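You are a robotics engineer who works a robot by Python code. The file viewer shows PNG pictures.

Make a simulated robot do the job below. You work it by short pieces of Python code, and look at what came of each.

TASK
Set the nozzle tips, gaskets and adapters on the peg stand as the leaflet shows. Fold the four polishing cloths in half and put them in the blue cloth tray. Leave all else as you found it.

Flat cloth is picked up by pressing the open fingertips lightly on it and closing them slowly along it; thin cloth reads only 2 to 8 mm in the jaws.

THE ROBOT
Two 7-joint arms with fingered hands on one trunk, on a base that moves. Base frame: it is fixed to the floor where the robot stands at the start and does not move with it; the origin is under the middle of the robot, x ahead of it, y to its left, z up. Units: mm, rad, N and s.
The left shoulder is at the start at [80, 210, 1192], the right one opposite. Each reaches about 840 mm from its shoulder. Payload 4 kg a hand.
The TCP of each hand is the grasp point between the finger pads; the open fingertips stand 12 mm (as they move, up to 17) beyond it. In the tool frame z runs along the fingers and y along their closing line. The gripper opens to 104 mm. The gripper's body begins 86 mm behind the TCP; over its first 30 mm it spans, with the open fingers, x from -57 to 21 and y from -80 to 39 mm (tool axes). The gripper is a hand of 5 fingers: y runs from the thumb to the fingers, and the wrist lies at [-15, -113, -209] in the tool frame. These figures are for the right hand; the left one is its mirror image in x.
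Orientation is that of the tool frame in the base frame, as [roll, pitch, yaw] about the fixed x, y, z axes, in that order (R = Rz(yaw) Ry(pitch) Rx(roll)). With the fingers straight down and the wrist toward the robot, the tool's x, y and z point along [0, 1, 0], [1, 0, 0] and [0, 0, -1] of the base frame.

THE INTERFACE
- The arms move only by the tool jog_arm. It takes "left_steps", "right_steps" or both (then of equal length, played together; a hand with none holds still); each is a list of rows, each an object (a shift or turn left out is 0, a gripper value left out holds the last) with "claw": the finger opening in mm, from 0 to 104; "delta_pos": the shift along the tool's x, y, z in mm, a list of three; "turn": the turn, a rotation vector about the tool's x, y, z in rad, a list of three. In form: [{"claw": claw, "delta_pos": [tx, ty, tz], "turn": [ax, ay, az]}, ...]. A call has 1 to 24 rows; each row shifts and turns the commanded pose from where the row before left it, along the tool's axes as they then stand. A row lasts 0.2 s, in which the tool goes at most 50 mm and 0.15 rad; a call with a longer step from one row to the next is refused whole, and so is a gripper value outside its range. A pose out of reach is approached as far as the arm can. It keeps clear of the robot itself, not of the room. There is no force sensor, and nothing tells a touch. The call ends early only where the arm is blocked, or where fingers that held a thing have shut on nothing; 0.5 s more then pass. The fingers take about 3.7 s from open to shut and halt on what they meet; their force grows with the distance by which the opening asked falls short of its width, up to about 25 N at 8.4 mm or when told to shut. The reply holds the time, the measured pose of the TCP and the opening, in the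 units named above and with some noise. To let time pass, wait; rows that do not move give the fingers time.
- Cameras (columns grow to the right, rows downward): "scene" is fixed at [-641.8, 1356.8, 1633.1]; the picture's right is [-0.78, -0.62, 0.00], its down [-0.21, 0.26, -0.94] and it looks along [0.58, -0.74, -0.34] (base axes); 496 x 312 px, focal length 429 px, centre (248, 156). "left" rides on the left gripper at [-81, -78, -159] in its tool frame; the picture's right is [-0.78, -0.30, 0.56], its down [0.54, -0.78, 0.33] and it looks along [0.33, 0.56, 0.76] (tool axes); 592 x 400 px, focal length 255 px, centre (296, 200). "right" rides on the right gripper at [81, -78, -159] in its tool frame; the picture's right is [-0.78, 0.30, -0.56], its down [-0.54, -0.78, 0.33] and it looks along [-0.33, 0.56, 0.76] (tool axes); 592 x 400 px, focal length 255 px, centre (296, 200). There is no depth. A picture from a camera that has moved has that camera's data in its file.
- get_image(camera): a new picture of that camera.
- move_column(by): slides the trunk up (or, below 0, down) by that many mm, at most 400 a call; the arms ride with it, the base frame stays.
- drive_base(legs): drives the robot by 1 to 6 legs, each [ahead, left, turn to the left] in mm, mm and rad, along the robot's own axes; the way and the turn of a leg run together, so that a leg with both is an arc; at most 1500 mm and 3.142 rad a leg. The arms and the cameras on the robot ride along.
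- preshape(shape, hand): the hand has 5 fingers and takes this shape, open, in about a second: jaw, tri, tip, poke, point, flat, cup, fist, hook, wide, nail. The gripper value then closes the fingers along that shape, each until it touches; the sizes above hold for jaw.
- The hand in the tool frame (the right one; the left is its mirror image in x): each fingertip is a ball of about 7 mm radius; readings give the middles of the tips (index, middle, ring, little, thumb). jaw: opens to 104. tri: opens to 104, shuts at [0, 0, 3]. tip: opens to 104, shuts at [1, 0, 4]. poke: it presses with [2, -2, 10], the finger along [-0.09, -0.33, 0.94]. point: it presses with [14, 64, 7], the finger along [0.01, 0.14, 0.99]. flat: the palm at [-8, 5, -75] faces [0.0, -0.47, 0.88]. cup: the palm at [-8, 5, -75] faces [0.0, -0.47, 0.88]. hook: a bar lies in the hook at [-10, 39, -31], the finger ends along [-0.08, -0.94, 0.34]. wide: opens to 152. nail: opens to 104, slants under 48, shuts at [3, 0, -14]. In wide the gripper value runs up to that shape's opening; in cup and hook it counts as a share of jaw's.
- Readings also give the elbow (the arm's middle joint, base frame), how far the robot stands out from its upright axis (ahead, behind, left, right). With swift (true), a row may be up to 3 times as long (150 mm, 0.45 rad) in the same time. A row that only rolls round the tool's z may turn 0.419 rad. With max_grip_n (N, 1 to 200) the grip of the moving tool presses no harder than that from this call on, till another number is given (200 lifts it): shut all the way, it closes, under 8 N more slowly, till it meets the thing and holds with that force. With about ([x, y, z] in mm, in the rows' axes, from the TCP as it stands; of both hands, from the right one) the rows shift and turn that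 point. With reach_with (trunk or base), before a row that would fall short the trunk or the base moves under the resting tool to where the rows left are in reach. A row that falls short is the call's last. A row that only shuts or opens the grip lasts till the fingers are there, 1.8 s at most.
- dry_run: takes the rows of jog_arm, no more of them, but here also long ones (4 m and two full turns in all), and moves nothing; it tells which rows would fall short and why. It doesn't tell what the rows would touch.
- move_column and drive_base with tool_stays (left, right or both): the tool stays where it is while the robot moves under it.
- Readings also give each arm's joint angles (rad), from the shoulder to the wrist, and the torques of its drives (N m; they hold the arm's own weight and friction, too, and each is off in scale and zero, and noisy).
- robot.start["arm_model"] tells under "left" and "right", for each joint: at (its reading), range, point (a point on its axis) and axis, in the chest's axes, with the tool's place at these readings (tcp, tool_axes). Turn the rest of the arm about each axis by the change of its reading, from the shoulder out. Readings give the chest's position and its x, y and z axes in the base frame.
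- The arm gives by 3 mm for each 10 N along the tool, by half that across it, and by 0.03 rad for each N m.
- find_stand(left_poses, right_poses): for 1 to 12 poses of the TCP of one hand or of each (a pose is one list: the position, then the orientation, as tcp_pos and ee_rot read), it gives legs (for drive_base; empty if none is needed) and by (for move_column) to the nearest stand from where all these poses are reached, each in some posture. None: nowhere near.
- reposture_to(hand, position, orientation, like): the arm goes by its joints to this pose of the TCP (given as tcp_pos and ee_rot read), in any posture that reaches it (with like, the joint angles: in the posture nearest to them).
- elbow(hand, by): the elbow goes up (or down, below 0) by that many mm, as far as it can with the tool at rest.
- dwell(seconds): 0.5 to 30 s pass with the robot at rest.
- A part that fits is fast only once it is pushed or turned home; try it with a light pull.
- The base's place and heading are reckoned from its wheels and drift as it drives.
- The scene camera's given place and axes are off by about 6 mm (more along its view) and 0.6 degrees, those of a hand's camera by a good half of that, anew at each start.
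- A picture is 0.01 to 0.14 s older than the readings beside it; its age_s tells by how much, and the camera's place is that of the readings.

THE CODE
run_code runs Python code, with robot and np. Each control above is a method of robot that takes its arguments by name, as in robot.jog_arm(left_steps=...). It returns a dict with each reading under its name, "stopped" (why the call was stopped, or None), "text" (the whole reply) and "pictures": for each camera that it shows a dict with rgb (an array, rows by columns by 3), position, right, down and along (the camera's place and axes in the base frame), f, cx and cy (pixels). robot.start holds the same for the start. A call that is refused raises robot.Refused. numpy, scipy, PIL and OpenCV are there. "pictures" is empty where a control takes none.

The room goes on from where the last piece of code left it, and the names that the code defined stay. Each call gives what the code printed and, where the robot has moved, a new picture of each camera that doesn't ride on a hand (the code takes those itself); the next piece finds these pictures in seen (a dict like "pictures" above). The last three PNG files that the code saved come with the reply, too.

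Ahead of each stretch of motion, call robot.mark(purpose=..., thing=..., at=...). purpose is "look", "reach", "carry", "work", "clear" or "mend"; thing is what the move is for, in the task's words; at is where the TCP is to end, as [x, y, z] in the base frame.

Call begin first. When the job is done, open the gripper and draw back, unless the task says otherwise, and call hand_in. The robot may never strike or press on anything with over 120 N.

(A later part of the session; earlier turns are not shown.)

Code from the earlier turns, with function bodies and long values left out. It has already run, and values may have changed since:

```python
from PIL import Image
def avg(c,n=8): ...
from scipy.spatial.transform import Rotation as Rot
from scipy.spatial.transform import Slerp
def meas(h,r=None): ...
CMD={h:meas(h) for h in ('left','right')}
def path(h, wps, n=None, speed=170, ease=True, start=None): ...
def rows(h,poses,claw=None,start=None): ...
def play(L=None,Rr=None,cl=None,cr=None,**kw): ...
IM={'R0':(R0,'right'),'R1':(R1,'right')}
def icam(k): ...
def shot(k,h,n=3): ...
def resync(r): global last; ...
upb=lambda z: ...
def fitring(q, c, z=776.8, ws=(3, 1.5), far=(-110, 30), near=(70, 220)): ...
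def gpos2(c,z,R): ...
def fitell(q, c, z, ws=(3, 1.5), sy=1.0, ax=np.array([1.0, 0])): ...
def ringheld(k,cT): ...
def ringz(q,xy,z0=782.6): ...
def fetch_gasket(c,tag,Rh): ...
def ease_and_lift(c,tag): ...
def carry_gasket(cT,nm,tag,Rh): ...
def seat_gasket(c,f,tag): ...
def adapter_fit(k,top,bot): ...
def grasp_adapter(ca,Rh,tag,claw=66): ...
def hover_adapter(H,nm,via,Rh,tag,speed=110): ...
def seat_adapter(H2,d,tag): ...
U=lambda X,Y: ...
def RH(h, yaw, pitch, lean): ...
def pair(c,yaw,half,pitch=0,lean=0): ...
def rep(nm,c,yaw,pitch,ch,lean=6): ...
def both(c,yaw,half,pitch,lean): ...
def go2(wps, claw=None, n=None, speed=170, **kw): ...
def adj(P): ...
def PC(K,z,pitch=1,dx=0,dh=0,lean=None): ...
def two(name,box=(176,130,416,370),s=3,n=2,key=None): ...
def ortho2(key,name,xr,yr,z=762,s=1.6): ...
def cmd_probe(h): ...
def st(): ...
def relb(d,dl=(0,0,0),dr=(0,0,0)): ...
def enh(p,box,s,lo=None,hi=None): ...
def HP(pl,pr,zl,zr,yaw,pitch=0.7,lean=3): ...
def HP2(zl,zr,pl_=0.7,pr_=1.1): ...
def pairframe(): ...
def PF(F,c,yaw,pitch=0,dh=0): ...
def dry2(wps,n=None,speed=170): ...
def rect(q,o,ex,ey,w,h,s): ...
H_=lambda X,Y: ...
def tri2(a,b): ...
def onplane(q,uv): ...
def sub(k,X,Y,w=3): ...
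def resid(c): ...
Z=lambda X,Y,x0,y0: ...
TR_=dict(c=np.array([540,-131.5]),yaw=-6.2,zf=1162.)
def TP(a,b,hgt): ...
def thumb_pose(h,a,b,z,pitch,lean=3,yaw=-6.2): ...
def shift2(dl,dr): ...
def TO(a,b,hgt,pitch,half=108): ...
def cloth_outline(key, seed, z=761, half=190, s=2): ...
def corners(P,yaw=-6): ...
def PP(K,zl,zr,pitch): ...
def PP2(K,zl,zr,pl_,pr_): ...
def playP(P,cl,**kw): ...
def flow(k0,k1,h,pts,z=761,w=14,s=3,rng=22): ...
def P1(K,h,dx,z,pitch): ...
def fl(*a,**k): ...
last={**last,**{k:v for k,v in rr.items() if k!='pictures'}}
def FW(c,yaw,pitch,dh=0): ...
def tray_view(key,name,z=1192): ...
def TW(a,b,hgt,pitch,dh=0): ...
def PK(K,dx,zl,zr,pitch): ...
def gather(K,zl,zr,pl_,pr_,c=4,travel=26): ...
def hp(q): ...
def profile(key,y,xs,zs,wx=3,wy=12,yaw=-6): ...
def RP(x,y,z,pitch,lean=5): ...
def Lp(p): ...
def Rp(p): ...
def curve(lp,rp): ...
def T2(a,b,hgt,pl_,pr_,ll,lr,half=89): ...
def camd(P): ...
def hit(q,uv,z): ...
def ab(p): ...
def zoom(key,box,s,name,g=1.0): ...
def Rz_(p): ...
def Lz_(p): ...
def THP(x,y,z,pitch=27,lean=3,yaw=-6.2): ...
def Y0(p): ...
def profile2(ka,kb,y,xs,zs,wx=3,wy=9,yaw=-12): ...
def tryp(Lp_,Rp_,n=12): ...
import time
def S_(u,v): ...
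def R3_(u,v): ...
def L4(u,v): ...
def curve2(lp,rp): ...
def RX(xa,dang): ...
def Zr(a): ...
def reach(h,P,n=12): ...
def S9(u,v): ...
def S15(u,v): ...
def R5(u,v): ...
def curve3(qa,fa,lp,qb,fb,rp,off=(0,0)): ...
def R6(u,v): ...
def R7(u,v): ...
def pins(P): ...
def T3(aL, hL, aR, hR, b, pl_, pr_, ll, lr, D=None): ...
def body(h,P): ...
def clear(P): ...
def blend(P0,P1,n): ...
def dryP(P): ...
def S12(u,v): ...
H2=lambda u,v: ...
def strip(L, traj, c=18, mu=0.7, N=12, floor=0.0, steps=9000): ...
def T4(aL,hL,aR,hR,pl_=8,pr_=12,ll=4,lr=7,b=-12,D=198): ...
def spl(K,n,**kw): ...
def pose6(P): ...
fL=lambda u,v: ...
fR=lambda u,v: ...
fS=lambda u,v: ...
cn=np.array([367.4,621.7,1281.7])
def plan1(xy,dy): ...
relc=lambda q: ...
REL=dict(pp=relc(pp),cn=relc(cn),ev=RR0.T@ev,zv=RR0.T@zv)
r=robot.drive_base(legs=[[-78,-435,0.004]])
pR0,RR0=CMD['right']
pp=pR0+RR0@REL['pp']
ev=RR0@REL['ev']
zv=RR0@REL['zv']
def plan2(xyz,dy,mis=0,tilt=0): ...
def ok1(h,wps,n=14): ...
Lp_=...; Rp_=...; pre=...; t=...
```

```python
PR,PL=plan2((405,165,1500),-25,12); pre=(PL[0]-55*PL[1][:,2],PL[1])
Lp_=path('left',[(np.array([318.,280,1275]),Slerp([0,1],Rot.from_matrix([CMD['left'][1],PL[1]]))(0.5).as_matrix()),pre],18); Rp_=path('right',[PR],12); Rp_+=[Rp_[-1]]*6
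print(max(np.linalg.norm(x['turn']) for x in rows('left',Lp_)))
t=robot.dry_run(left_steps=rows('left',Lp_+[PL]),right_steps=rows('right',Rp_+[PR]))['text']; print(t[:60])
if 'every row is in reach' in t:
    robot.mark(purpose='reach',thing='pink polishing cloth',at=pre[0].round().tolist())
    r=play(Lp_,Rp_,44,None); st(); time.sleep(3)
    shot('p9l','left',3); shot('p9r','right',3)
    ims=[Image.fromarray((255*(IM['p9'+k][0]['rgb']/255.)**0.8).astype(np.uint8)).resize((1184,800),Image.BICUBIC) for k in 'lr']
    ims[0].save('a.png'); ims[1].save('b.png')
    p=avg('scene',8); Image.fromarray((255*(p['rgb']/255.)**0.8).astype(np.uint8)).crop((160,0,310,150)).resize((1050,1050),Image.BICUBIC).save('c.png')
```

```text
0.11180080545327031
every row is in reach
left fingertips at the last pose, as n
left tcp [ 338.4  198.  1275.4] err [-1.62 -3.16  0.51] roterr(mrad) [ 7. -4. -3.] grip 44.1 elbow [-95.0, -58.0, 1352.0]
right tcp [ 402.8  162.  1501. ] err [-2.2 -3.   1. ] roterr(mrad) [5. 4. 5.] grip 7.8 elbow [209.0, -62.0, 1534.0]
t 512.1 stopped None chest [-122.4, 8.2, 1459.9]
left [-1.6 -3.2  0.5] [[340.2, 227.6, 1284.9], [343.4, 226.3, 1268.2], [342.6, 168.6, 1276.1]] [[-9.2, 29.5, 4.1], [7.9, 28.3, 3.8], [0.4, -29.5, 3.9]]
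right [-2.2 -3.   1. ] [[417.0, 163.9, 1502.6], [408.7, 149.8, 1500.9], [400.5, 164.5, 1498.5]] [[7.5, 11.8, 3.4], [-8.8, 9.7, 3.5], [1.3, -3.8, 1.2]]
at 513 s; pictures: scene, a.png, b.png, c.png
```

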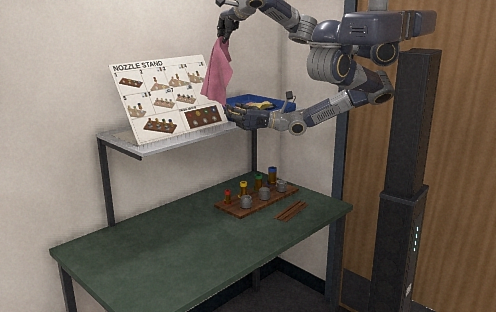

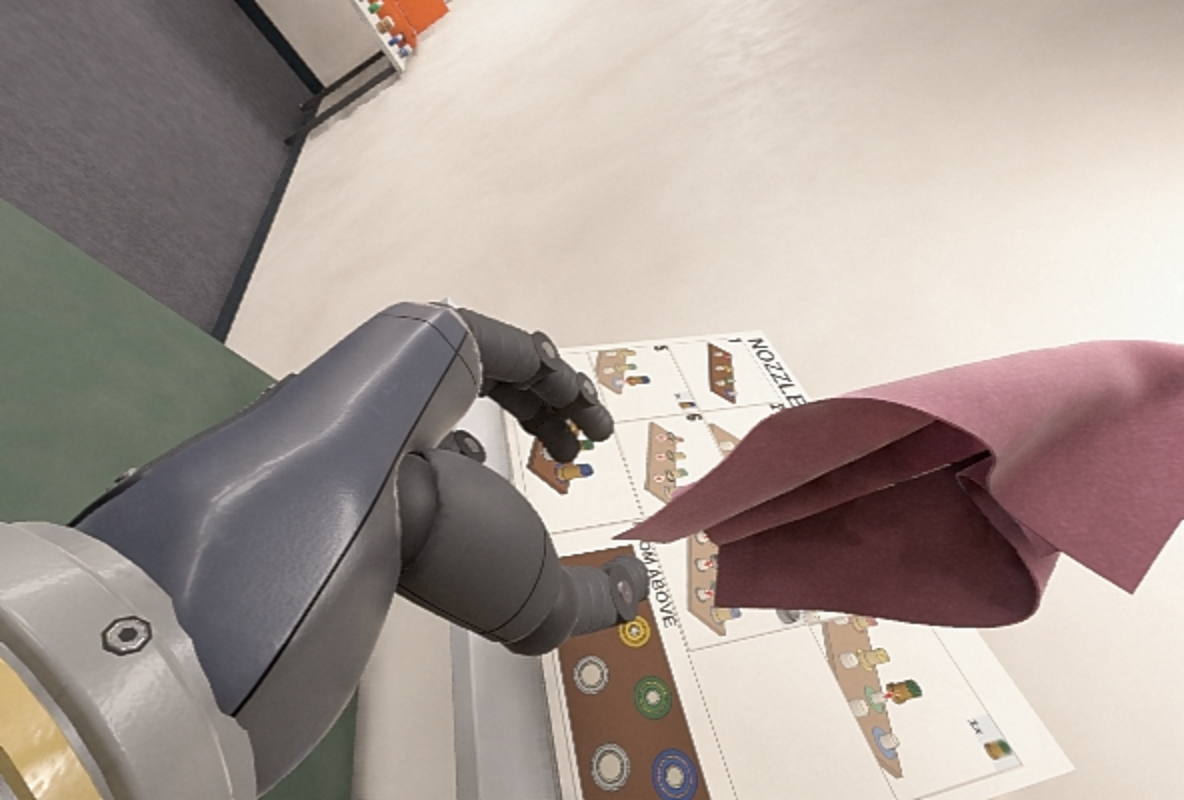

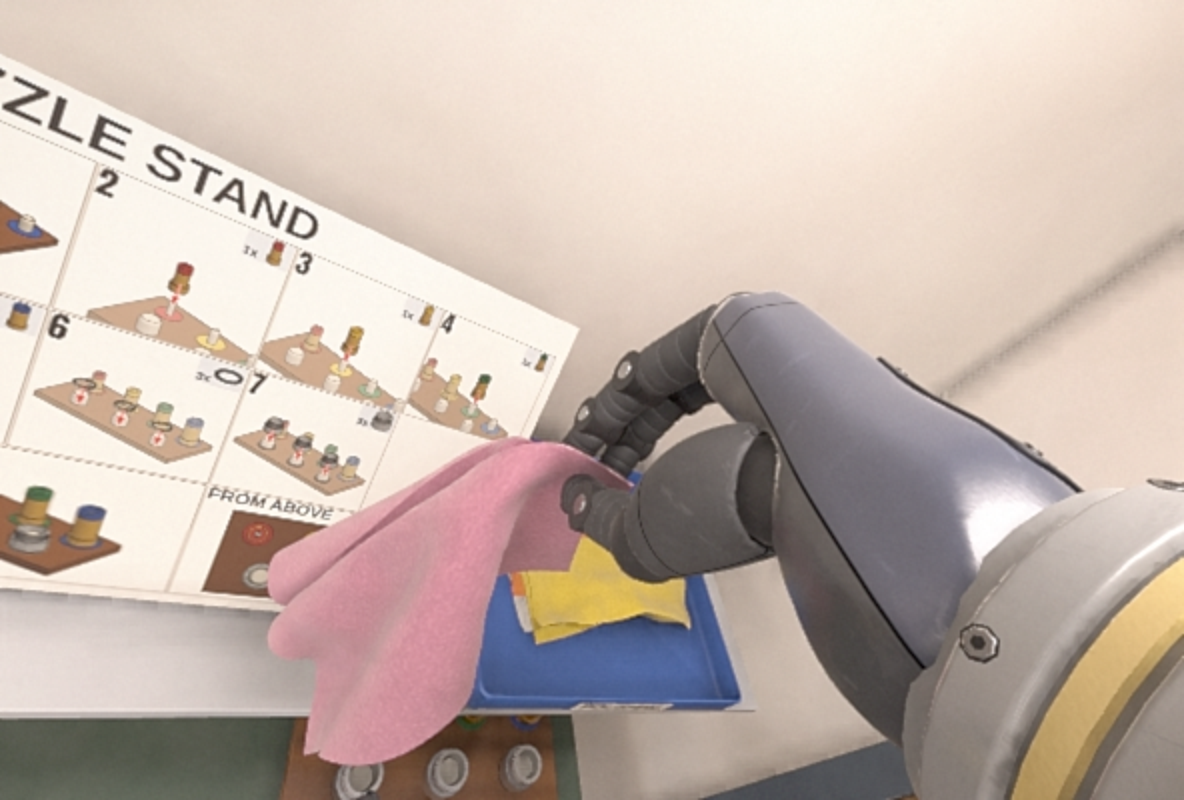

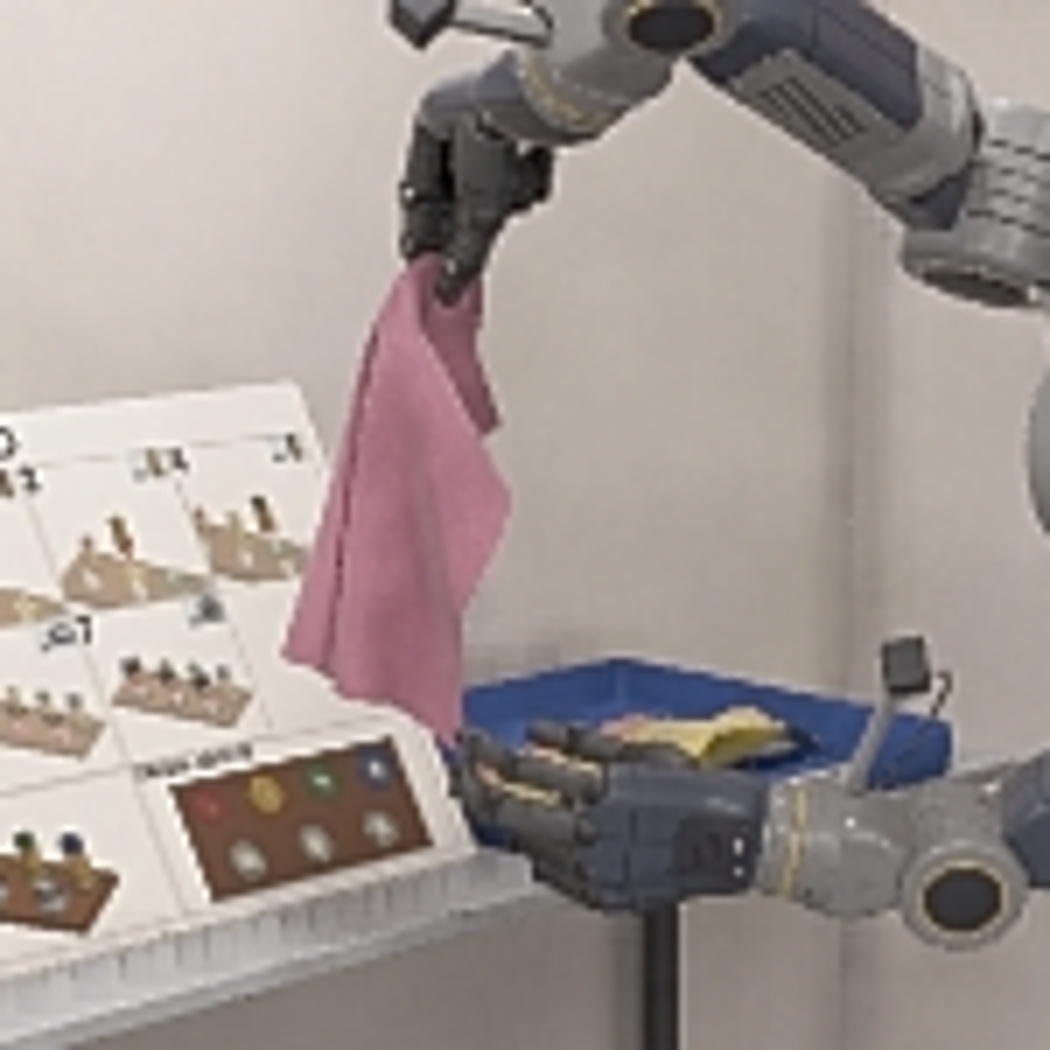

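```python
shot('p9l','left',4); shot('p9r','right',4); ql,qr=icam('p9l'),icam('p9r'); pm,Rm_=meas('left')
zoom('p9l',(270,170,450,330),6,'a.png',0.8); zoom('p9r',(120,270,260,400),7,'b.png',0.8)
X_=tri2((ql,H2(613,539)),(qr,H2(305,754))); print(X_,((X_[0]-pm)@Rm_).round(1))
print(last['left_joint angles'],last['right_joint angles'])
EL=meas('left')[0]-CMD['left'][0]
hold=(np.array([400.,20,1540]),RH('left',-6,25,-10))
print('L',ok1('left',[PL,(np.array([405.,130,1400]),Slerp([0,1],Rot.from_matrix([PL[1],hold[1]]))(0.5).as_matrix()),hold],22))
```

```text
(array([ 376.16,  194.56, 1266.11]), [array([-0.3, -0.3]), array([ 0.4, -0.2])]) [16.9 -3.8 35. ]
[1.445, -1.157, -0.843, 1.845, 2.543, -0.684, -1.695] [-0.572, 1.84, -1.26, 0.838, 0.436, -1.988, 1.388]
L hort: row 16, 17, 18, 19, 20, 21, 22 (row 16: joint 1, 7 at its end (1 is at the shoulder); short by 16.0 mm and 0.105 rad; no clear posture reaches the last pose from here; it d
at 513 s; pictures: scene, a.png, b.png
```

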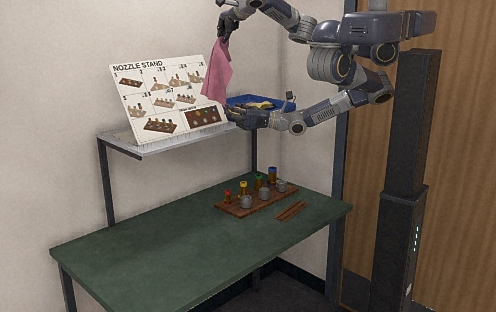

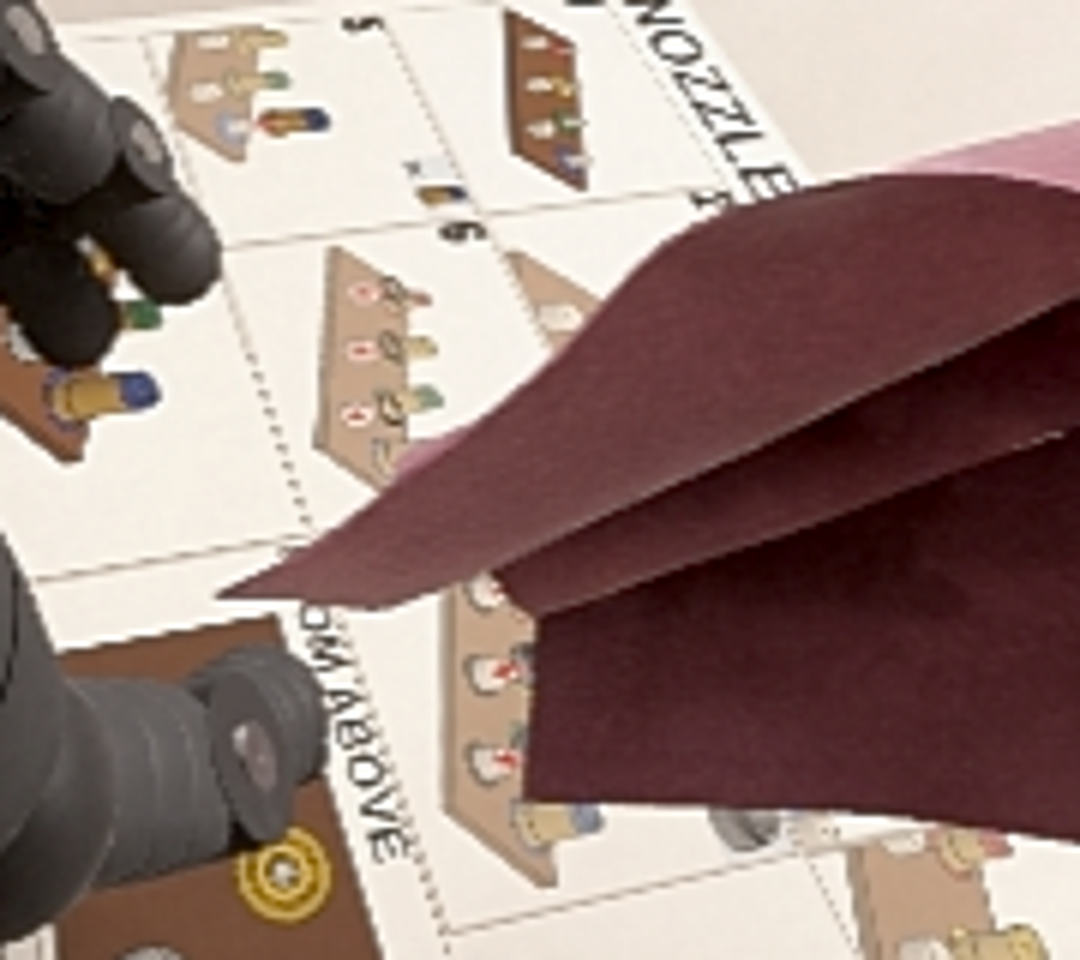

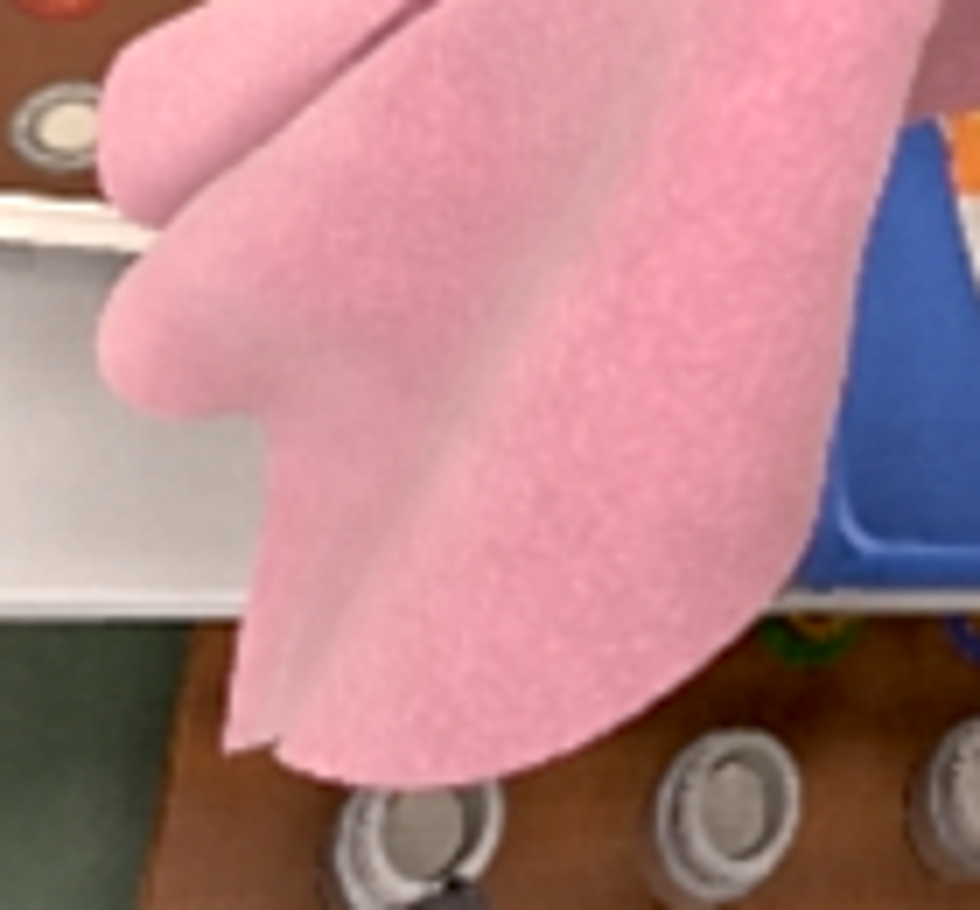

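```python
p0,R0_=CMD['left']; PLg=(p0+R0_@[-5,-1,50],R0_)
Rs_=RH('left',-6,12,48); Rmid=Slerp([0,1],Rot.from_matrix([Rs_,R0_]))(0.5).as_matrix()
def okfull(h,wps,n=24):
    t=robot.dry_run(**{h+'_steps':rows(h,path(h,wps,n,ease=False))})['text']; return 'ok' if 'every row is in reach' in t else t.split('fingertips')[0][22:330].replace('\n',' ')
for hold in [(np.array([400.,120,1530]),RH('left',-6,25,0)),(np.array([400.,30,1530]),RH('left',-6,25,0)),(np.array([400.,30,1530]),RH('left',30,25,0))]:
    print('A',okfull('left',[PLg,(np.array([360.,270,1300]),Rmid),(np.array([350.,300,1350]),Rs_),hold]))
    print('B',okfull('left',[PLg,(np.array([385.,235,1340]),Rmid),(np.array([385.,220,1410]),Rs_),hold]))
    print('C',okfull('left',[PLg,(np.array([385.,200,1360]),Rmid),(np.array([395.,150,1440]),Rs_),hold]))
print('R away',okfull('right',[(np.array([400.,20,1500]),RH('right',-10,20,5)),(np.array([390.,-130,1420]),RH('right',-6,15,25)),(np.array([380.,-170,1320]),RH('right',-6,12,50))]))
```

```text
A hort: row 12, 20, 21, 22, 23, 24 (row 12: joint 2, 5 at its end (1 is at the shoulder); short by 7.0 mm and 0.105 rad; no clear posture reaches the last pose from here; it does with the base 0.0 mm ahead and -100.0 to the left and the trunk moved by -150.0; with reach_with the robot looks for a place from w
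B hort: row 11, 12, 13, 14, 15, 16, 17, 18, 19, 20, 21, 22, 23, 24 (row 11: joint 2, 5 at its end (1 is at the shoulder); short by 3.0 mm and 0.035 rad; no clear posture reaches the last pose from here; it does with the base 0.0 mm ahead and -100.0 to the left and the trunk moved by -150.0; with reach_with th
C hort: row 11, 12, 13, 14, 15, 16, 17, 18, 19, 20, 21, 22, 23, 24 (row 11: joint 2, 5 at its end (1 is at the shoulder); short by 8.0 mm and 0.087 rad; no clear posture reaches the last pose from here; it does with the base 0.0 mm ahead and -100.0 to the left and the trunk moved by -150.0; with reach_with th
A hort: row 11, 20, 21, 22, 23, 24 (row 11: joint 2, 5 at its end (1 is at the shoulder); short by 3.0 mm and 0.035 rad; no clear posture reaches the last pose from here; it does with the base -100.0 mm ahead and 0.0 to the left; with reach_with the robot looks for a place from which the rows are in reach) le
B hort: row 11, 12, 13, 14, 15, 16, 17, 18, 19, 20, 21, 22, 23, 24 (row 11: joint 2, 5 at its end (1 is at the shoulder); short by 3.0 mm and 0.035 rad; no clear posture reaches the last pose from here; it does with the base -100.0 mm ahead and 0.0 to the left; with reach_with the robot looks for a place from
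C hort: row 11, 12, 13, 14, 15, 16, 17, 18, 19, 20, 21, 22, 23, 24 (row 11: joint 2, 5 at its end (1 is at the shoulder); short by 8.0 mm and 0.087 rad; no clear posture reaches the last pose from here; it does with the base -100.0 mm ahead and 0.0 to the left; with reach_with the robot looks for a place from
A hort: row 19, 20, 21, 22, 23, 24 (row 19: joint 1, 2 at its end (1 is at the shoulder); short by 30.0 mm and 0.122 rad; no clear posture reaches the last pose from here; it does with the base 0.0 mm ahead and -450.0 to the left; with reach_with the robot looks for a place from which the rows are in reach) l
B hort: row 10, 11, 12, 13, 14, 15, 16, 17, 18, 19, 20, 21, 22, 23, 24 (row 10: joint 2, 5 at its end (1 is at the shoulder); short by 6.0 mm and 0.07 rad; no clear posture reaches the last pose from here; it does with the base 0.0 mm ahead and -450.0 to the left; with reach_with the robot looks for a place f
C hort: row 7, 10, 11, 12, 13, 14, 15, 16, 17, 18, 19, 20, 21, 22, 23, 24 (row 7: joint 5 at its end (1 is at the shoulder); short by 9.0 mm and 0.122 rad; no clear posture reaches the last pose from here; it does with the base 0.0 mm ahead and -450.0 to the left; with reach_with the robot looks for a place f
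R away ok
at 513 s; pictures: scene
```

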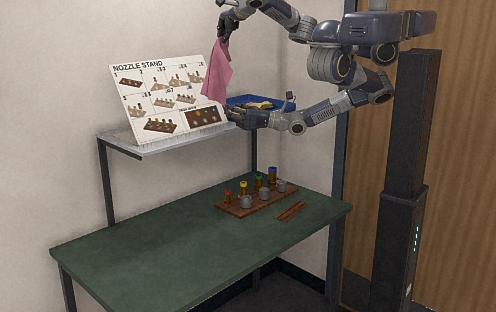

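```python
AM=robot.start['arm_model']
def fk(h,q,r=None):
    m=AM[h]; R=np.eye(3); t=np.zeros(3); pts=[]
    for i in range(7):
        pt=R@np.array(m['point'][i])+t; ax=R@np.array(m['axis'][i]); pts.append(pt)
        Q=Rot.from_rotvec(ax/np.linalg.norm(ax)*(q[i]-m['at'][i])).as_matrix(); R=Q@R; t=Q@(t-pt)+pt
    C=np.array(last['chest axes']).T; c=np.array(last['chest position'])
    return C@(R@np.array(m['tcp'])+t)+c, C@R@np.array(m['tool_axes']).T, np.array(pts)@C.T+c
q=np.array(last['left_joint angles']); a=fk('left',q); print(a[0],meas('left')[0],Rot.from_matrix(a[1]@meas('left')[1].T).magnitude(),a[2].round())
from scipy.optimize import least_squares
def ik(h,P,q0,el=None):
    rg=np.array(AM[h]['range'])
    def res(q):
        p,R,pts=fk(h,q); e=[(p-P[0])/1.,Rot.from_matrix(R@P[1].T).as_rotvec()*200,(q-q0)*0.3]
        if el is not None: e.append((pts[3]-el)*0.02)
        return np.concatenate(e)
    s=least_squares(res,np.clip(q0,rg[:,0]+1e-3,rg[:,1]-1e-3),bounds=(rg[:,0],rg[:,1]),max_nfev=60); return s.x,np.linalg.norm(s.fun[:6])
rs_=np.random.RandomState(0); rg=np.array(AM['left']['range']); sols=[]
for k in range(70):
    q,e=ik('left',PLg,rs_.uniform(rg[:,0],rg[:,1]))
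    if e<0.5: sols.append(q)
for q in sorted(sols,key=lambda q:(round(q[5]>0),fk('left',q)[2][3][1])): print(q.round(2),fk('left',q)[2][3].round())
```

```text
[ 336.54  197.4  1276.68] [ 338.4  198.  1275.4] 0.0034816203543836257 [[ -44.  217. 1530.]
 [ -44.  217. 1460.]
 [ -55.  136. 1424.]
 [ -95.  -58. 1351.]
 [ -22.   -2. 1317.]
 [ 137.   81. 1219.]
 [ 191.  124. 1231.]]
Traceback (most recent call last):
  File "code246", line 22, in <module>
    for q in sorted(sols,key=lambda q:(round(q[5]>0),fk('left',q)[2][3][1])): print(q.round(2),fk('left',q)[2][3].round())
             ~~~~~~^^^^^^^^^^^^^^^^^^^^^^^^^^^^^^^^^^^^^^^^^^^^^^^^^^^^^^^^^
  File "code246", line 22, in <lambda>
    for q in sorted(sols,key=lambda q:(round(q[5]>0),fk('left',q)[2][3][1])): print(q.round(2),fk('left',q)[2][3].round())
                                       ~~~~~^^^^^^^^
TypeError: type numpy.bool doesn't define __round__ method
at 513 s; pictures: none, as the robot has not moved
```

```python
for q in sorted(sols,key=lambda q:(int(q[5]>0),fk('left',q)[2][3][1])): print(q.round(2),fk('left',q)[2][3].round())
hold=(np.array([400.,30,1530]),RH('left',-6,25,0)); s2=[]
for k in range(50):
    q,e=ik('left',hold,rs_.uniform(rg[:,0],rg[:,1]))
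    if e<0.5: s2.append(q)
print('hold')
for q in sorted(s2,key=lambda q:(int(q[5]>0),fk('left',q)[2][3][1])): print(q.round(2),fk('left',q)[2][3].round())
```

```text
[-1.23  1.48  2.44  1.77  1.86 -0.97 -1.39] [  43.  -70. 1449.]
[-1.47  1.24  2.21  1.77  2.29 -0.67 -1.61] [ -31.  -70. 1373.]
[-1.2   1.51  2.47  1.77  1.81 -1.01 -1.38] [  53.  -67. 1457.]
[-1.1   1.58  2.57  1.77  1.71 -1.13 -1.35] [  81.  -55. 1479.]
[ 1.4  -0.8  -1.2   1.77 -2.86 -0.52 -2.46] [-101.    3. 1257.]
[-1.74  0.8   1.95  1.77 -2.86 -0.52 -2.46] [-101.    3. 1257.]
[-1.74  0.8   1.94  1.77 -2.86 -0.52 -2.46] [-101.    3. 1257.]
[ 1.38 -0.76 -1.22  1.77 -2.75 -0.54 -2.55] [-104.   13. 1247.]
[ 1.37 -0.75 -1.22  1.77 -2.73 -0.54 -2.56] [-105.   15. 1246.]
[ 1.33 -0.67 -1.26  1.77 -2.54 -0.58 -2.7 ] [-109.   36. 1229.]
[ 1.32 -0.65 -1.27  1.77 -2.49 -0.6  -2.74] [-110.   42. 1224.]
[ 1.3  -0.62 -1.29  1.77 -2.42 -0.62 -2.79] [-111.   51. 1218.]
[ 1.28 -0.58 -1.3   1.77 -2.36 -0.64 -2.83] [-111.   60. 1212.]
[ 1.19 -0.4  -1.37  1.77 -2.07 -0.79 -3.  ] [-107.  113. 1185.]
[ 1.19 -0.4  -1.37  1.77 -2.07 -0.79 -3.  ] [-107.  113. 1185.]
[ 1.19 -0.4  -1.37  1.77 -2.07 -0.79 -3.  ] [-107.  113. 1185.]
[ 1.19 -0.4  -1.37  1.77 -2.07 -0.79 -3.  ] [-107.  113. 1185.]
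[ 1.19 -0.4  -1.37  1.77 -2.07 -0.79 -3.  ] [-107.  113. 1185.]
[ 0.67  0.86 -1.97  1.77 -0.88 -2.01 -2.89] [ 127.  376. 1270.]
[ 1.61 -1.15 -0.99  1.77 -0.67  0.6   1.41] [ -50.  -62. 1348.]
[-1.57  1.09  2.11  1.77 -0.52  0.56  1.3 ] [ -62.  -53. 1330.]
[ 1.45 -0.89 -1.15  1.77  0.03  0.51  0.88] [ -92.  -18. 1279.]
[-1.87  0.56  1.83  1.77  0.82  0.66  0.29] [-111.   66. 1209.]
[-1.87  0.56  1.83  1.77  0.82  0.66  0.29] [-111.   66. 1209.]
[ 1.07 -0.2  -1.43  1.77  1.3   0.98  0.04] [ -91.  173. 1166.]
[ 0.72 -0.03 -1.21  1.77  1.45  1.15  0.  ] [ -69.  220. 1160.]
[ 0.67 -0.03 -1.17  1.77  1.46  1.15  0.  ] [ -69.  221. 1160.]
[ 0.37 -0.02 -0.88  1.77  1.47  1.16  0.  ] [ -67.  225. 1160.]
[ 0.22 -0.02 -0.73  1.77  1.47  1.17  0.  ] [ -66.  226. 1160.]
[ 0.16 -0.01 -0.68  1.77  1.47  1.17  0.  ] [ -66.  227. 1160.]
[ 0.12 -0.01 -0.64  1.77  1.47  1.17  0.  ] [ -66.  227. 1160.]
[-0.19 -0.01 -0.33  1.77  1.48  1.17  0.  ] [ -65.  228. 1160.]
[-0.42 -0.01 -0.1   1.77  1.48  1.18  0.  ] [ -65.  229. 1160.]
[-0.48 -0.01 -0.04  1.77  1.48  1.18 -0.  ] [ -64.  229. 1160.]
[-0.56 -0.01  0.04  1.77  1.48  1.18 -0.  ] [ -64.  229. 1160.]
[-0.59 -0.01  0.07  1.77  1.48  1.18 -0.  ] [ -64.  229. 1160.]
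[-0.69 -0.01  0.17  1.77  1.48  1.18 -0.  ] [ -64.  230. 1160.]
[-0.73 -0.01  0.21  1.77  1.48  1.18 -0.  ] [ -64.  230. 1160.]
[-0.86 -0.01  0.34  1.77  1.49  1.18 -0.  ] [ -64.  230. 1160.]
[-1.22 -0.02  0.69  1.77  1.49  1.19 -0.  ] [ -63.  232. 1160.]
[-1.32 -0.02  0.79  1.77  1.49  1.19 -0.  ] [ -62.  232. 1160.]
[-1.87 -0.05  1.31  1.77  1.52  1.22 -0.  ] [ -57.  242. 1161.]
[ 0.67  0.86 -1.97  1.77  2.26  2.01  0.25] [ 127.  376. 1270.]
hold
[-1.5   1.98  1.09  1.7  -1.54 -1.   -0.57] [ -41.  -62. 1570.]
[-1.1   1.52  0.62  1.7  -1.04 -1.57 -0.4 ] [  80.  -55. 1429.]
[-1.1   1.52  0.62  1.7  -1.04 -1.57 -0.4 ] [  81.  -54. 1429.]
[-1.06  1.49  0.57  1.7  -0.99 -1.62 -0.37] [  92.  -47. 1420.]
[-1.56  2.11  1.19  1.7  -1.67 -0.85 -0.56] [ -61.  -44. 1608.]
[-0.99  1.45  0.5   1.7  -0.93 -1.68 -0.33] [ 109.  -36. 1408.]
[-1.59  2.16  1.22  1.7  -1.72 -0.79 -0.55] [ -68.  -35. 1622.]
[-0.85  1.39  0.34  1.7  -0.77 -1.79 -0.22] [ 143.   -6. 1388.]
[-0.64  1.34  0.12  1.7  -0.54 -1.92 -0.05] [ 184.   42. 1373.]
[-0.48  1.34 -0.07  1.7  -0.34 -1.99  0.11] [ 212.   86. 1372.]
[-0.44  1.34 -0.11  1.7  -0.29 -2.    0.14] [ 217.   97. 1373.]
[-0.43  1.34 -0.12  1.7  -0.28 -2.    0.16] [ 219.  100. 1373.]
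[-0.41  1.35 -0.13  1.7  -0.26 -2.01  0.17] [ 220.  103. 1374.]
[-0.41  1.35 -0.13  1.7  -0.26 -2.01  0.17] [ 220.  103. 1374.]
[-0.05  1.47 -0.53  1.7   0.26 -2.01  0.59] [ 253.  212. 1413.]
[-0.05  1.47 -0.53  1.7   0.26 -2.01  0.59] [ 253.  212. 1413.]
[ 0.03  1.52 -0.62  1.7   0.38 -1.98  0.68] [ 254.  236. 1428.]
[ 0.09  1.57 -0.69  1.7   0.47 -1.95  0.76] [ 254.  256. 1443.]
[ 0.17  1.64 -0.77  1.7   0.6  -1.89  0.85] [ 250.  280. 1465.]
[ 0.21  1.68 -0.83  1.7   0.67 -1.86  0.91] [ 246.  294. 1480.]
[ 0.23  1.7  -0.85  1.7   0.7  -1.84  0.93] [ 244.  299. 1486.]
[ 0.26  1.73 -0.88  1.7   0.74 -1.81  0.96] [ 241.  307. 1496.]
[ 0.34  1.85 -0.99  1.7   0.89 -1.71  1.06] [ 225.  330. 1531.]
[ 0.52  2.16 -1.23  1.7   1.2  -1.4   1.24] [ 167.  358. 1622.]
[-1.23  1.63  0.76  1.7   1.96  1.42  2.67] [  43.  -70. 1463.]
[-1.55  2.08  1.17  1.7   1.51  0.88  2.57] [ -57.  -49. 1599.]
[-0.44  1.34 -0.1   1.7   2.85  2.   -3.  ] [ 217.   96. 1373.]
[-0.44  1.34 -0.1   1.7   2.85  2.   -3.  ] [ 217.   96. 1373.]
[-0.43  1.34 -0.12  1.7   2.86  2.   -2.99] [ 218.   99. 1373.]
[ 0.09  1.57 -0.69  1.7  -2.67  1.95 -2.38] [ 254.  256. 1443.]
[ 0.28  1.76 -0.91  1.7  -2.36  1.79 -2.15] [ 237.  314. 1505.]
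[ 0.42  1.97 -1.09  1.7  -2.12  1.59 -1.99] [ 204.  348. 1569.]
[ 0.49  2.1  -1.18  1.7  -2.    1.46 -1.93] [ 179.  356. 1606.]
[ 0.52  2.16 -1.23  1.7  -1.94  1.4  -1.9 ] [ 167.  358. 1622.]
[ 0.52  2.16 -1.23  1.7  -1.94  1.4  -1.9 ] [ 167.  358. 1622.]
[ 0.52  2.16 -1.23  1.7  -1.94  1.4  -1.9 ] [ 167.  358. 1622.]
at 513 s; pictures: none, as the robot has not moved
```

```python
two('a.png',box=(0,0,592,400),s=1.5,key='c0')
p=avg('scene',4); Image.fromarray(p['rgb']).resize((1488,936),Image.BICUBIC).save('b.png')
print({k:last[k] for k in last if k not in('text','pictures')})
```

```text
{'stopped': None, 'time_s': 512.1, 'left_tcp_pos': [338.4, 198.0, 1275.4], 'left_ee_rot': [-0.051, 1.363, -0.038], 'left_grip_width': 44.1, 'left_shape': 'tri', 'left_fingertips': [[-9.2, 29.5, 4.1], [7.9, 28.3, 3.8], [24.0, -7.5, -55.1], [36.4, -8.5, -61.1], [0.4, -29.5, 3.9]], 'left_joint angles': [1.445, -1.157, -0.843, 1.845, 2.543, -0.684, -1.695], 'left_joint torques': [1.26, -8.15, -2.43, 4.34, -0.32, -1.33, -0.07], 'left_elbow': [-95.0, -58.0, 1352.0], 'right_tcp_pos': [402.8, 162.0, 1501.0], 'right_ee_rot': [2.761, -0.05, 1.16], 'right_grip_width': 7.8, 'right_shape': 'tri', 'right_fingertips': [[7.5, 11.8, 3.4], [-8.8, 9.7, 3.5], [-25.1, -4.7, -64.7], [-36.6, -5.1, -70.5], [1.3, -3.8, 1.2]], 'right_joint angles': [-0.572, 1.84, -1.26, 0.838, 0.436, -1.988, 1.388], 'right_joint torques': [-0.07, 11.03, 3.03, -0.21, -1.54, 0.1, 0.09], 'right_elbow': [209.0, -62.0, 1534.0], 'trunk travel left (down, up)': [-835.0, 5.0], 'robot x, y, heading': [-121.9, 7.4, -0.004], 'stands out': [560.0, 270.0, 290.0, 300.0], 'chest position': [-122.4, 8.2, 1459.9], 'chest axes': [[1.0, -0.003, -0.002], [0.003, 1.0, -0.0004], [0.002, 0.0004, 1.0]], 'arm_model': {'left': {'at': [1.21876, 0.85957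, -0.63722, 1.56504, 0.82484, -1.6078, -0.29566], 'range': [[-1.8675, 1.8675], [-1.15192, 2.16421], [-2.56563, 2.56563], [0.03491, 2.56563], [-2.86234, 2.86234], [-2.00713, 2.00713], [-3.00197, 3.00197]], 'point': [[77.6, 209.5, 70.3], [77.7, 209.5, 0.3], [101.3, 273.5, -58.3], [141.7, 417.2, -207.5], [207.5, 431.0, -136.1], [358.4, 490.4, -12.4], [400.7, 490.4, -68.2]], 'axis': [[-0.0019, -0.0004, 1.0], [0.9387, -0.3447, 0.0017], [-0.2624, -0.7114, 0.652], [0.6215, -0.6414, -0.4498], [-0.7397, -0.2913, -0.6066], [0.2322, -0.9566, 0.1762], [-0.6039, 0.0003, 0.7971]], 'slides': [False, False, False, False, False, False, False], 'tcp': [472.4, 475.3, -221.3], 'tool_axes': [[0.0001, 1.0, -0.0003], [1.0, -0.0001, 0.0026], [0.0026, -0.0003, -1.0]]}, 'right': {'at': [1.26659, 0.81821, -1.21754, 2.26422, 0.68941, -1.71217, 0.51191], 'range': [[-1.8675, 1.8675], [-1.15192, 2.16421], [-2.56563, 2.56563], [0.03491, 2.56563], [-2.86234, 2.86234], [-2.00713, 2.00713], [-3.00197, 3.00197]], 'point': [[77.6, -210.5, 70.2], [77.7, -210.5, 0.2], [97.5, -273.1, -61.3], [124.4, -420.4, -210.0], [166.5, -363.6, -142.0], [289.2, -264.2, -13.0], [331.5, -264.2, -68.8]], 'axis': [[0.0019, 0.0004, -1.0], [-0.9541, -0.2996, -0.002], [0.22, -0.6961, -0.6834], [-0.1393, -0.7158, 0.6843], [0.6019, 0.4875, 0.6325], [0.3927, -0.8703, 0.2971], [0.6036, 0.0002, -0.7973]], 'slides': [False, False, False, False, False, False, False], 'tcp': [403.1, -249.2, -222.0], 'tool_axes': [[-0.0025, 1.0, -0.0016], [1.0, 0.0025, 0.0022], [0.0022, -0.0016, -1.0]]}}, "right joints allow a turn about the tool's z of": [0.0, -2.269], 'stopped in row 7 (right hand)': 'the held thing left the tool; the commanded pose is now the measured one', 'stopped in row 11 (right hand)': 'the held thing left the tool; the commanded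 pose is now the measured one', "left joints allow a turn about the tool's z of": [2.618, -0.349], 'stopped in row 2 (right hand)': 'the held thing left the tool; the commanded pose is now the measured one', 'stopped in row 5 (left hand)': 'the held thing left the tool; the commanded pose is now the measured one', 'taken': '', 'stopped in row 4 (right hand)': 'the held thing left the tool; the commanded pose is now the measured one', 'stopped in row 7 (left hand)': 'the held thing left the tool; the commanded pose is now the measured one'}
at 513 s; pictures: a.png, b.png
```

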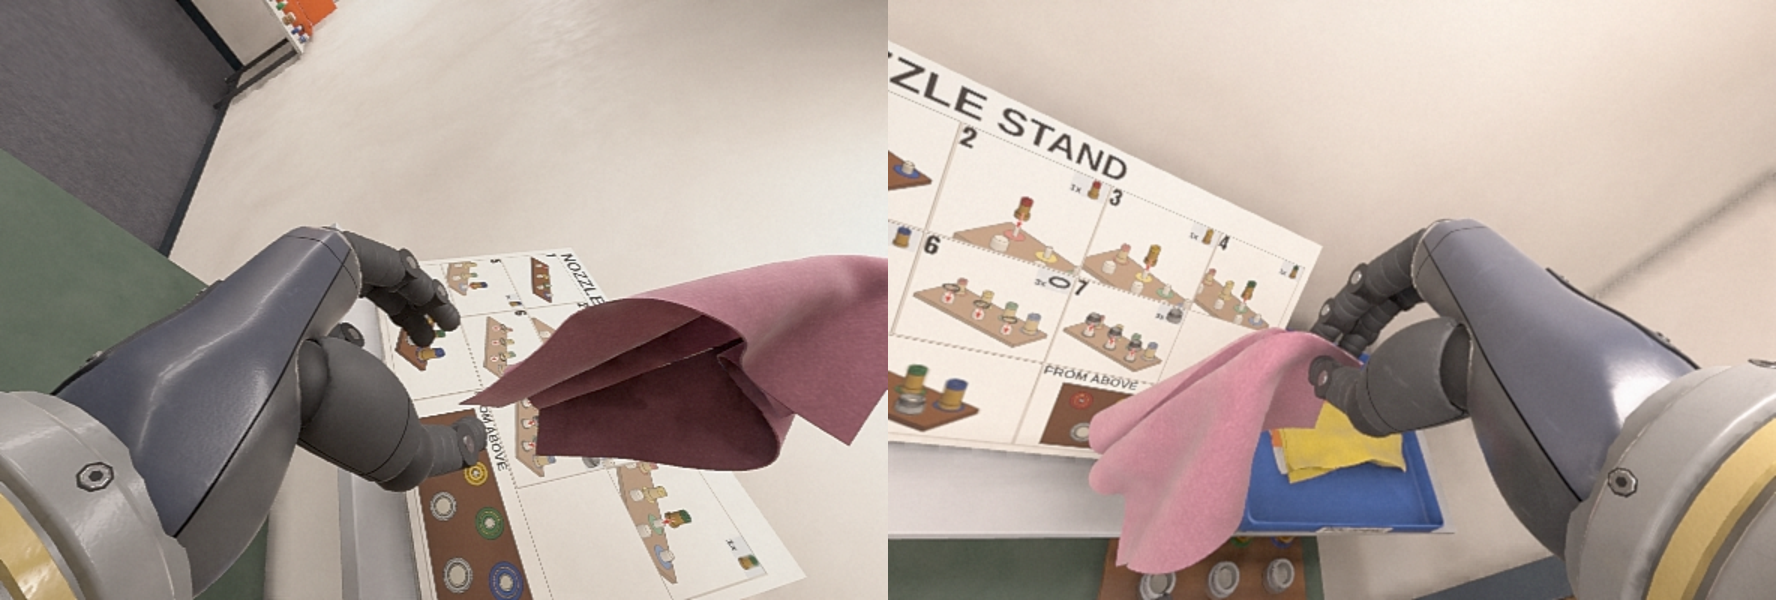

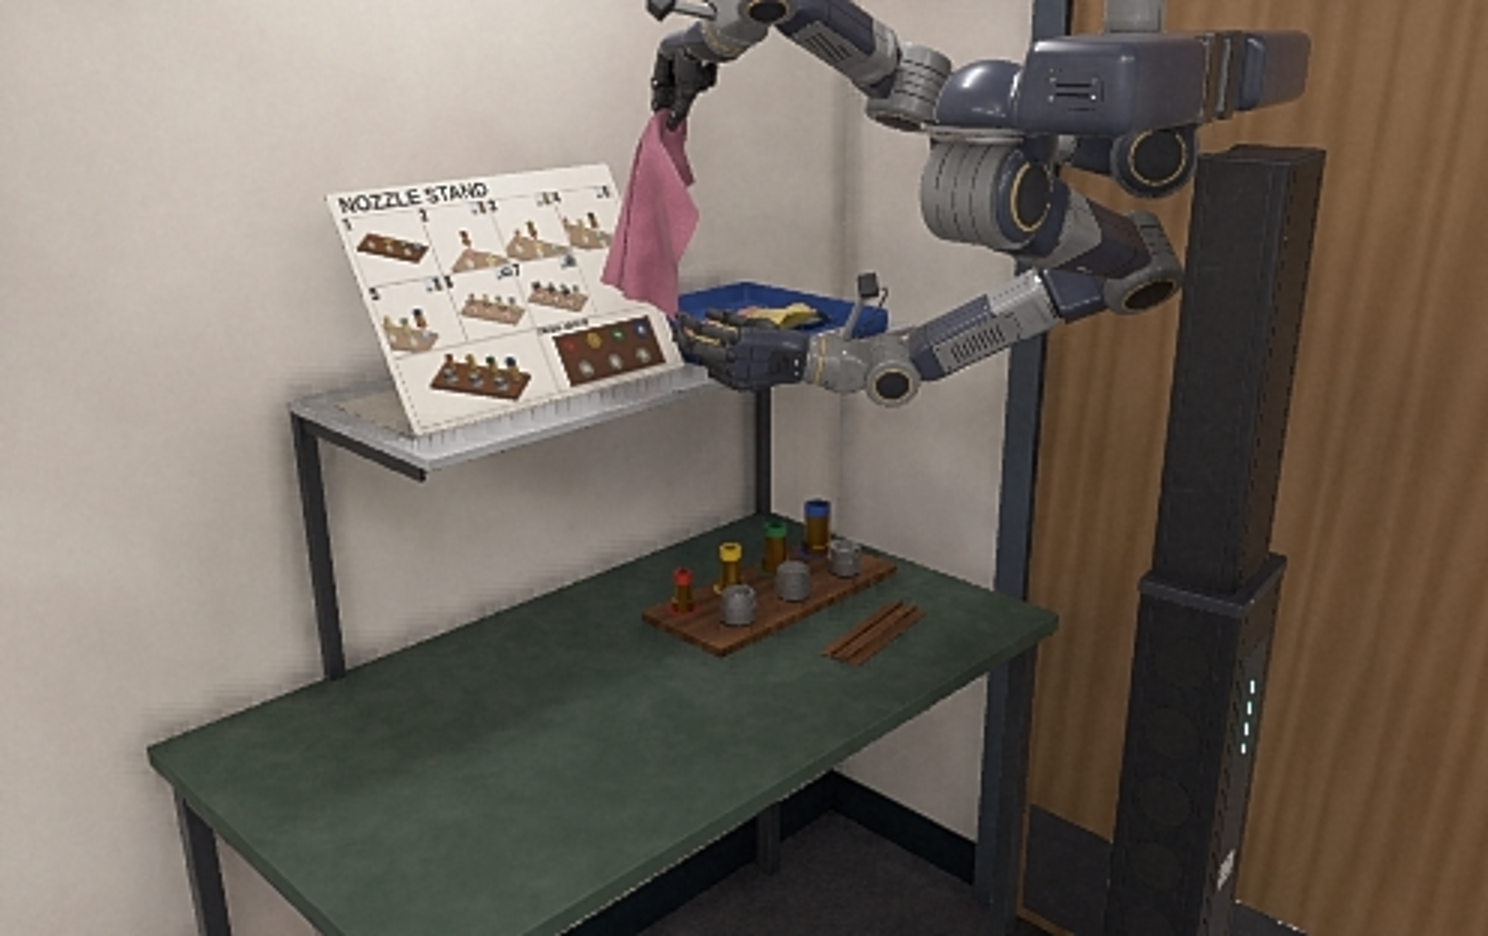

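```python
q0=np.array(last['left_joint angles'])
def selfmotion(h,q,P,sg,N=120,step=0.06):
    rg=np.array(AM[h]['range']); out=[]; prev=None
    for k in range(N):
        p,R,pts=fk(h,q); J=np.zeros((6,7))
        for i in range(7):
            dq=q.copy(); dq[i]+=1e-5; p2,R2,_=fk(h,dq); J[:3,i]=(p2-p)/1e-5/300; J[3:,i]=Rot.from_matrix(R2@R.T).as_rotvec()/1e-5
        n=np.linalg.svd(J)[2][-1]
        if prev is None: n=n*sg*np.sign(n[0])
        elif n@prev<0: n=-n
        prev=n
        e=np.r_[(P[0]-p)/300,Rot.from_matrix(P[1]@R.T).as_rotvec()]
        q=q+n*step+np.linalg.pinv(J)@e
        out.append((q.copy(),pts[3]))
        if np.any(q<rg[:,0]-0.02) or np.any(q>rg[:,1]+0.02): break
    return out
for P in (CMD['left'],PLg):
    q1,e=ik('left',P,q0); print('start',q1.round(2),e)
    for sg in (1,-1):
        o=selfmotion('left',q1,P,sg)
        print(sg,len(o))
        for q,el in o[::8]+[o[-1]]: print('   ',q.round(2),el.round(0))
print(okfull('left',[PLg,CMD['left'],((318,280,1275),None),((329,346,1272),RH('left',-6,12,48))]))
```

```text
start [ 1.46 -1.15 -0.85  1.84  2.54 -0.66 -1.69] 1.696616010375686e-05
1 2
    [ 1.48 -1.17 -0.84  1.84  2.5  -0.68 -1.66] [ -91.  -58. 1350.]
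    [ 1.49 -1.19 -0.83  1.84  2.46 -0.69 -1.63] [ -87.  -61. 1355.]
-1 8
    [ 1.44 -1.13 -0.86  1.84  2.58 -0.65 -1.72] [ -91.  -58. 1350.]
    [ 1.34 -1.02 -0.92  1.84  2.88 -0.59 -1.95] [-118.  -37. 1317.]
start [ 1.61 -1.15 -1.    1.77  2.48 -0.6  -1.74] 0.0001221377332985943
1 2
    [ 1.62 -1.17 -0.98  1.77  2.44 -0.61 -1.71] [ -51.  -61. 1346.]
    [ 1.64 -1.18 -0.97  1.77  2.4  -0.63 -1.68] [ -47.  -63. 1352.]
-1 10
    [ 1.6  -1.13 -1.01  1.77  2.53 -0.58 -1.77] [ -51.  -61. 1346.]
    [ 1.51 -1.   -1.09  1.77  2.88 -0.52 -2.04] [ -76.  -41. 1309.]
    [ 1.5  -0.98 -1.1   1.77  2.92 -0.52 -2.07] [ -78.  -38. 1305.]
ok
at 513 s; pictures: scene
```

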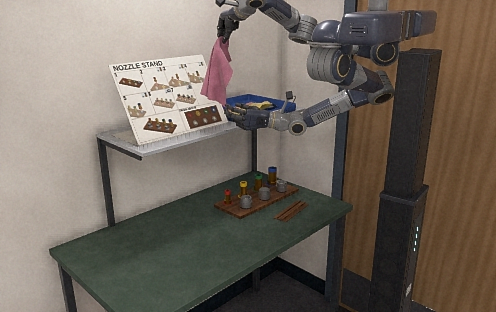

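```python
def full(h,wps,n=24,start=None):
    return robot.dry_run(**{h+'_steps':rows(h,path(h,wps,n,ease=False))})['text']
print(full('left',[PLg,CMD['left'],((318,280,1275),None),((329,346,1272),RH('left',-6,12,48))]))
for w in [[PLg,((320,300,1300),None),((330,346,1330),RH('left',-6,12,48))],
          [PLg,((320,300,1320),None),((330,346,1400),RH('left',10,12,48)),((330,340,1480),RH('left',20,12,20))],
          [PLg,((320,280,1300),None),((330,346,1300),RH('left',-6,12,48)),((330,360,1450),RH('left',20,12,20))],
          [PLg,((330,300,1330),None),((330,360,1450),RH('left',20,12,20))],
          [PLg,((330,300,1330),None),((330,360,1450),RH('left',50,12,20))]]:
    print(full('left',w)[:700]); print('--')
```

```text
every row is in reach
left fingertips at the last pose, as now bent (base frame): [[354.0, 331.0, 1283.0], [358.0, 343.0, 1270.0], [323.0, 400.0, 1291.0], [324.0, 414.0, 1286.0], [299.0, 344.0, 1265.0]]
left hand would fall short: row 7 (row 7: the arm would meet the robot's body; short by 4.0 mm and 0.07 rad; another posture of the arm reaches the last pose; with reach_with the robot looks for a place from which the rows are in reach)
left fingertips at the last pose, as now bent (base frame): [[355.0, 330.0, 1341.0], [359.0, 342.0, 1328.0], [324.0, 400.0, 1349.0], [325.0, 413.0, 1344.0], [299.0, 343.0, 1323.0]]
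--
left hand would fall short: row 6 (row 6: the arm would meet the robot's body; short by 4.0 mm and 0.052 rad; another posture of the arm reaches the last pose; with reach_with the robot looks for a place from which the rows are in reach)
left fingertips at the last pose, as now bent (base frame): [[358.0, 336.0, 1487.0], [353.0, 352.0, 1481.0], [299.0, 369.0, 1522.0], [293.0, 381.0, 1525.0], [301.0, 325.0, 1472.0]]
--
left hand would fall short: row 5 (row 5: the arm would meet the robot's body; short by 5.0 mm and 0.07 rad; another posture of the arm reaches the last pose; with reach_with the robot looks for a place from which the rows are in reach)
left fingertips at the last pose, as now bent (base frame): [[358.0, 356.0, 1457.0], [354.0, 372.0, 1451.0], [299.0, 389.0, 1492.0], [293.0, 401.0, 1495.0], [302.0, 345.0, 1442.0]]
--
left hand would fall short: row 13, 14, 15, 16, 17, 18, 19, 20, 21, 22, 23, 24 (row 13: joint 2, 5 at its end (1 is at the shoulder); short by 3.0 mm and 0.035 rad; another posture of the arm reaches the last pose; with reach_with the robot looks for a place from which the rows are in reach)
left fingertips at the last pose, as now bent (base frame): [[358.0, 356.0, 1457.0], [354.0, 373.0, 1451.0], [299.0, 389.0, 1492.0], [293.0, 401.0, 1495.0], [301.0, 345.0, 1442.0]]
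--
left hand would fall short: row 14, 15, 16, 17, 18, 19, 20, 21, 22, 23, 24 (row 14: joint 5 at its end (1 is at the shoulder); short by 7.0 mm and 0.07 rad; another posture of the arm reaches the last pose; with reach_with the robot looks for a place from which the rows are in reach)
left fingertips at the last pose, as now bent (base frame): [[354.0, 371.0, 1457.0], [342.0, 383.0, 1451.0], [286.0, 370.0, 1493.0], [275.0, 377.0, 1495.0], [310.0, 333.0, 1442.0]]
--
at 513 s; pictures: scene
```

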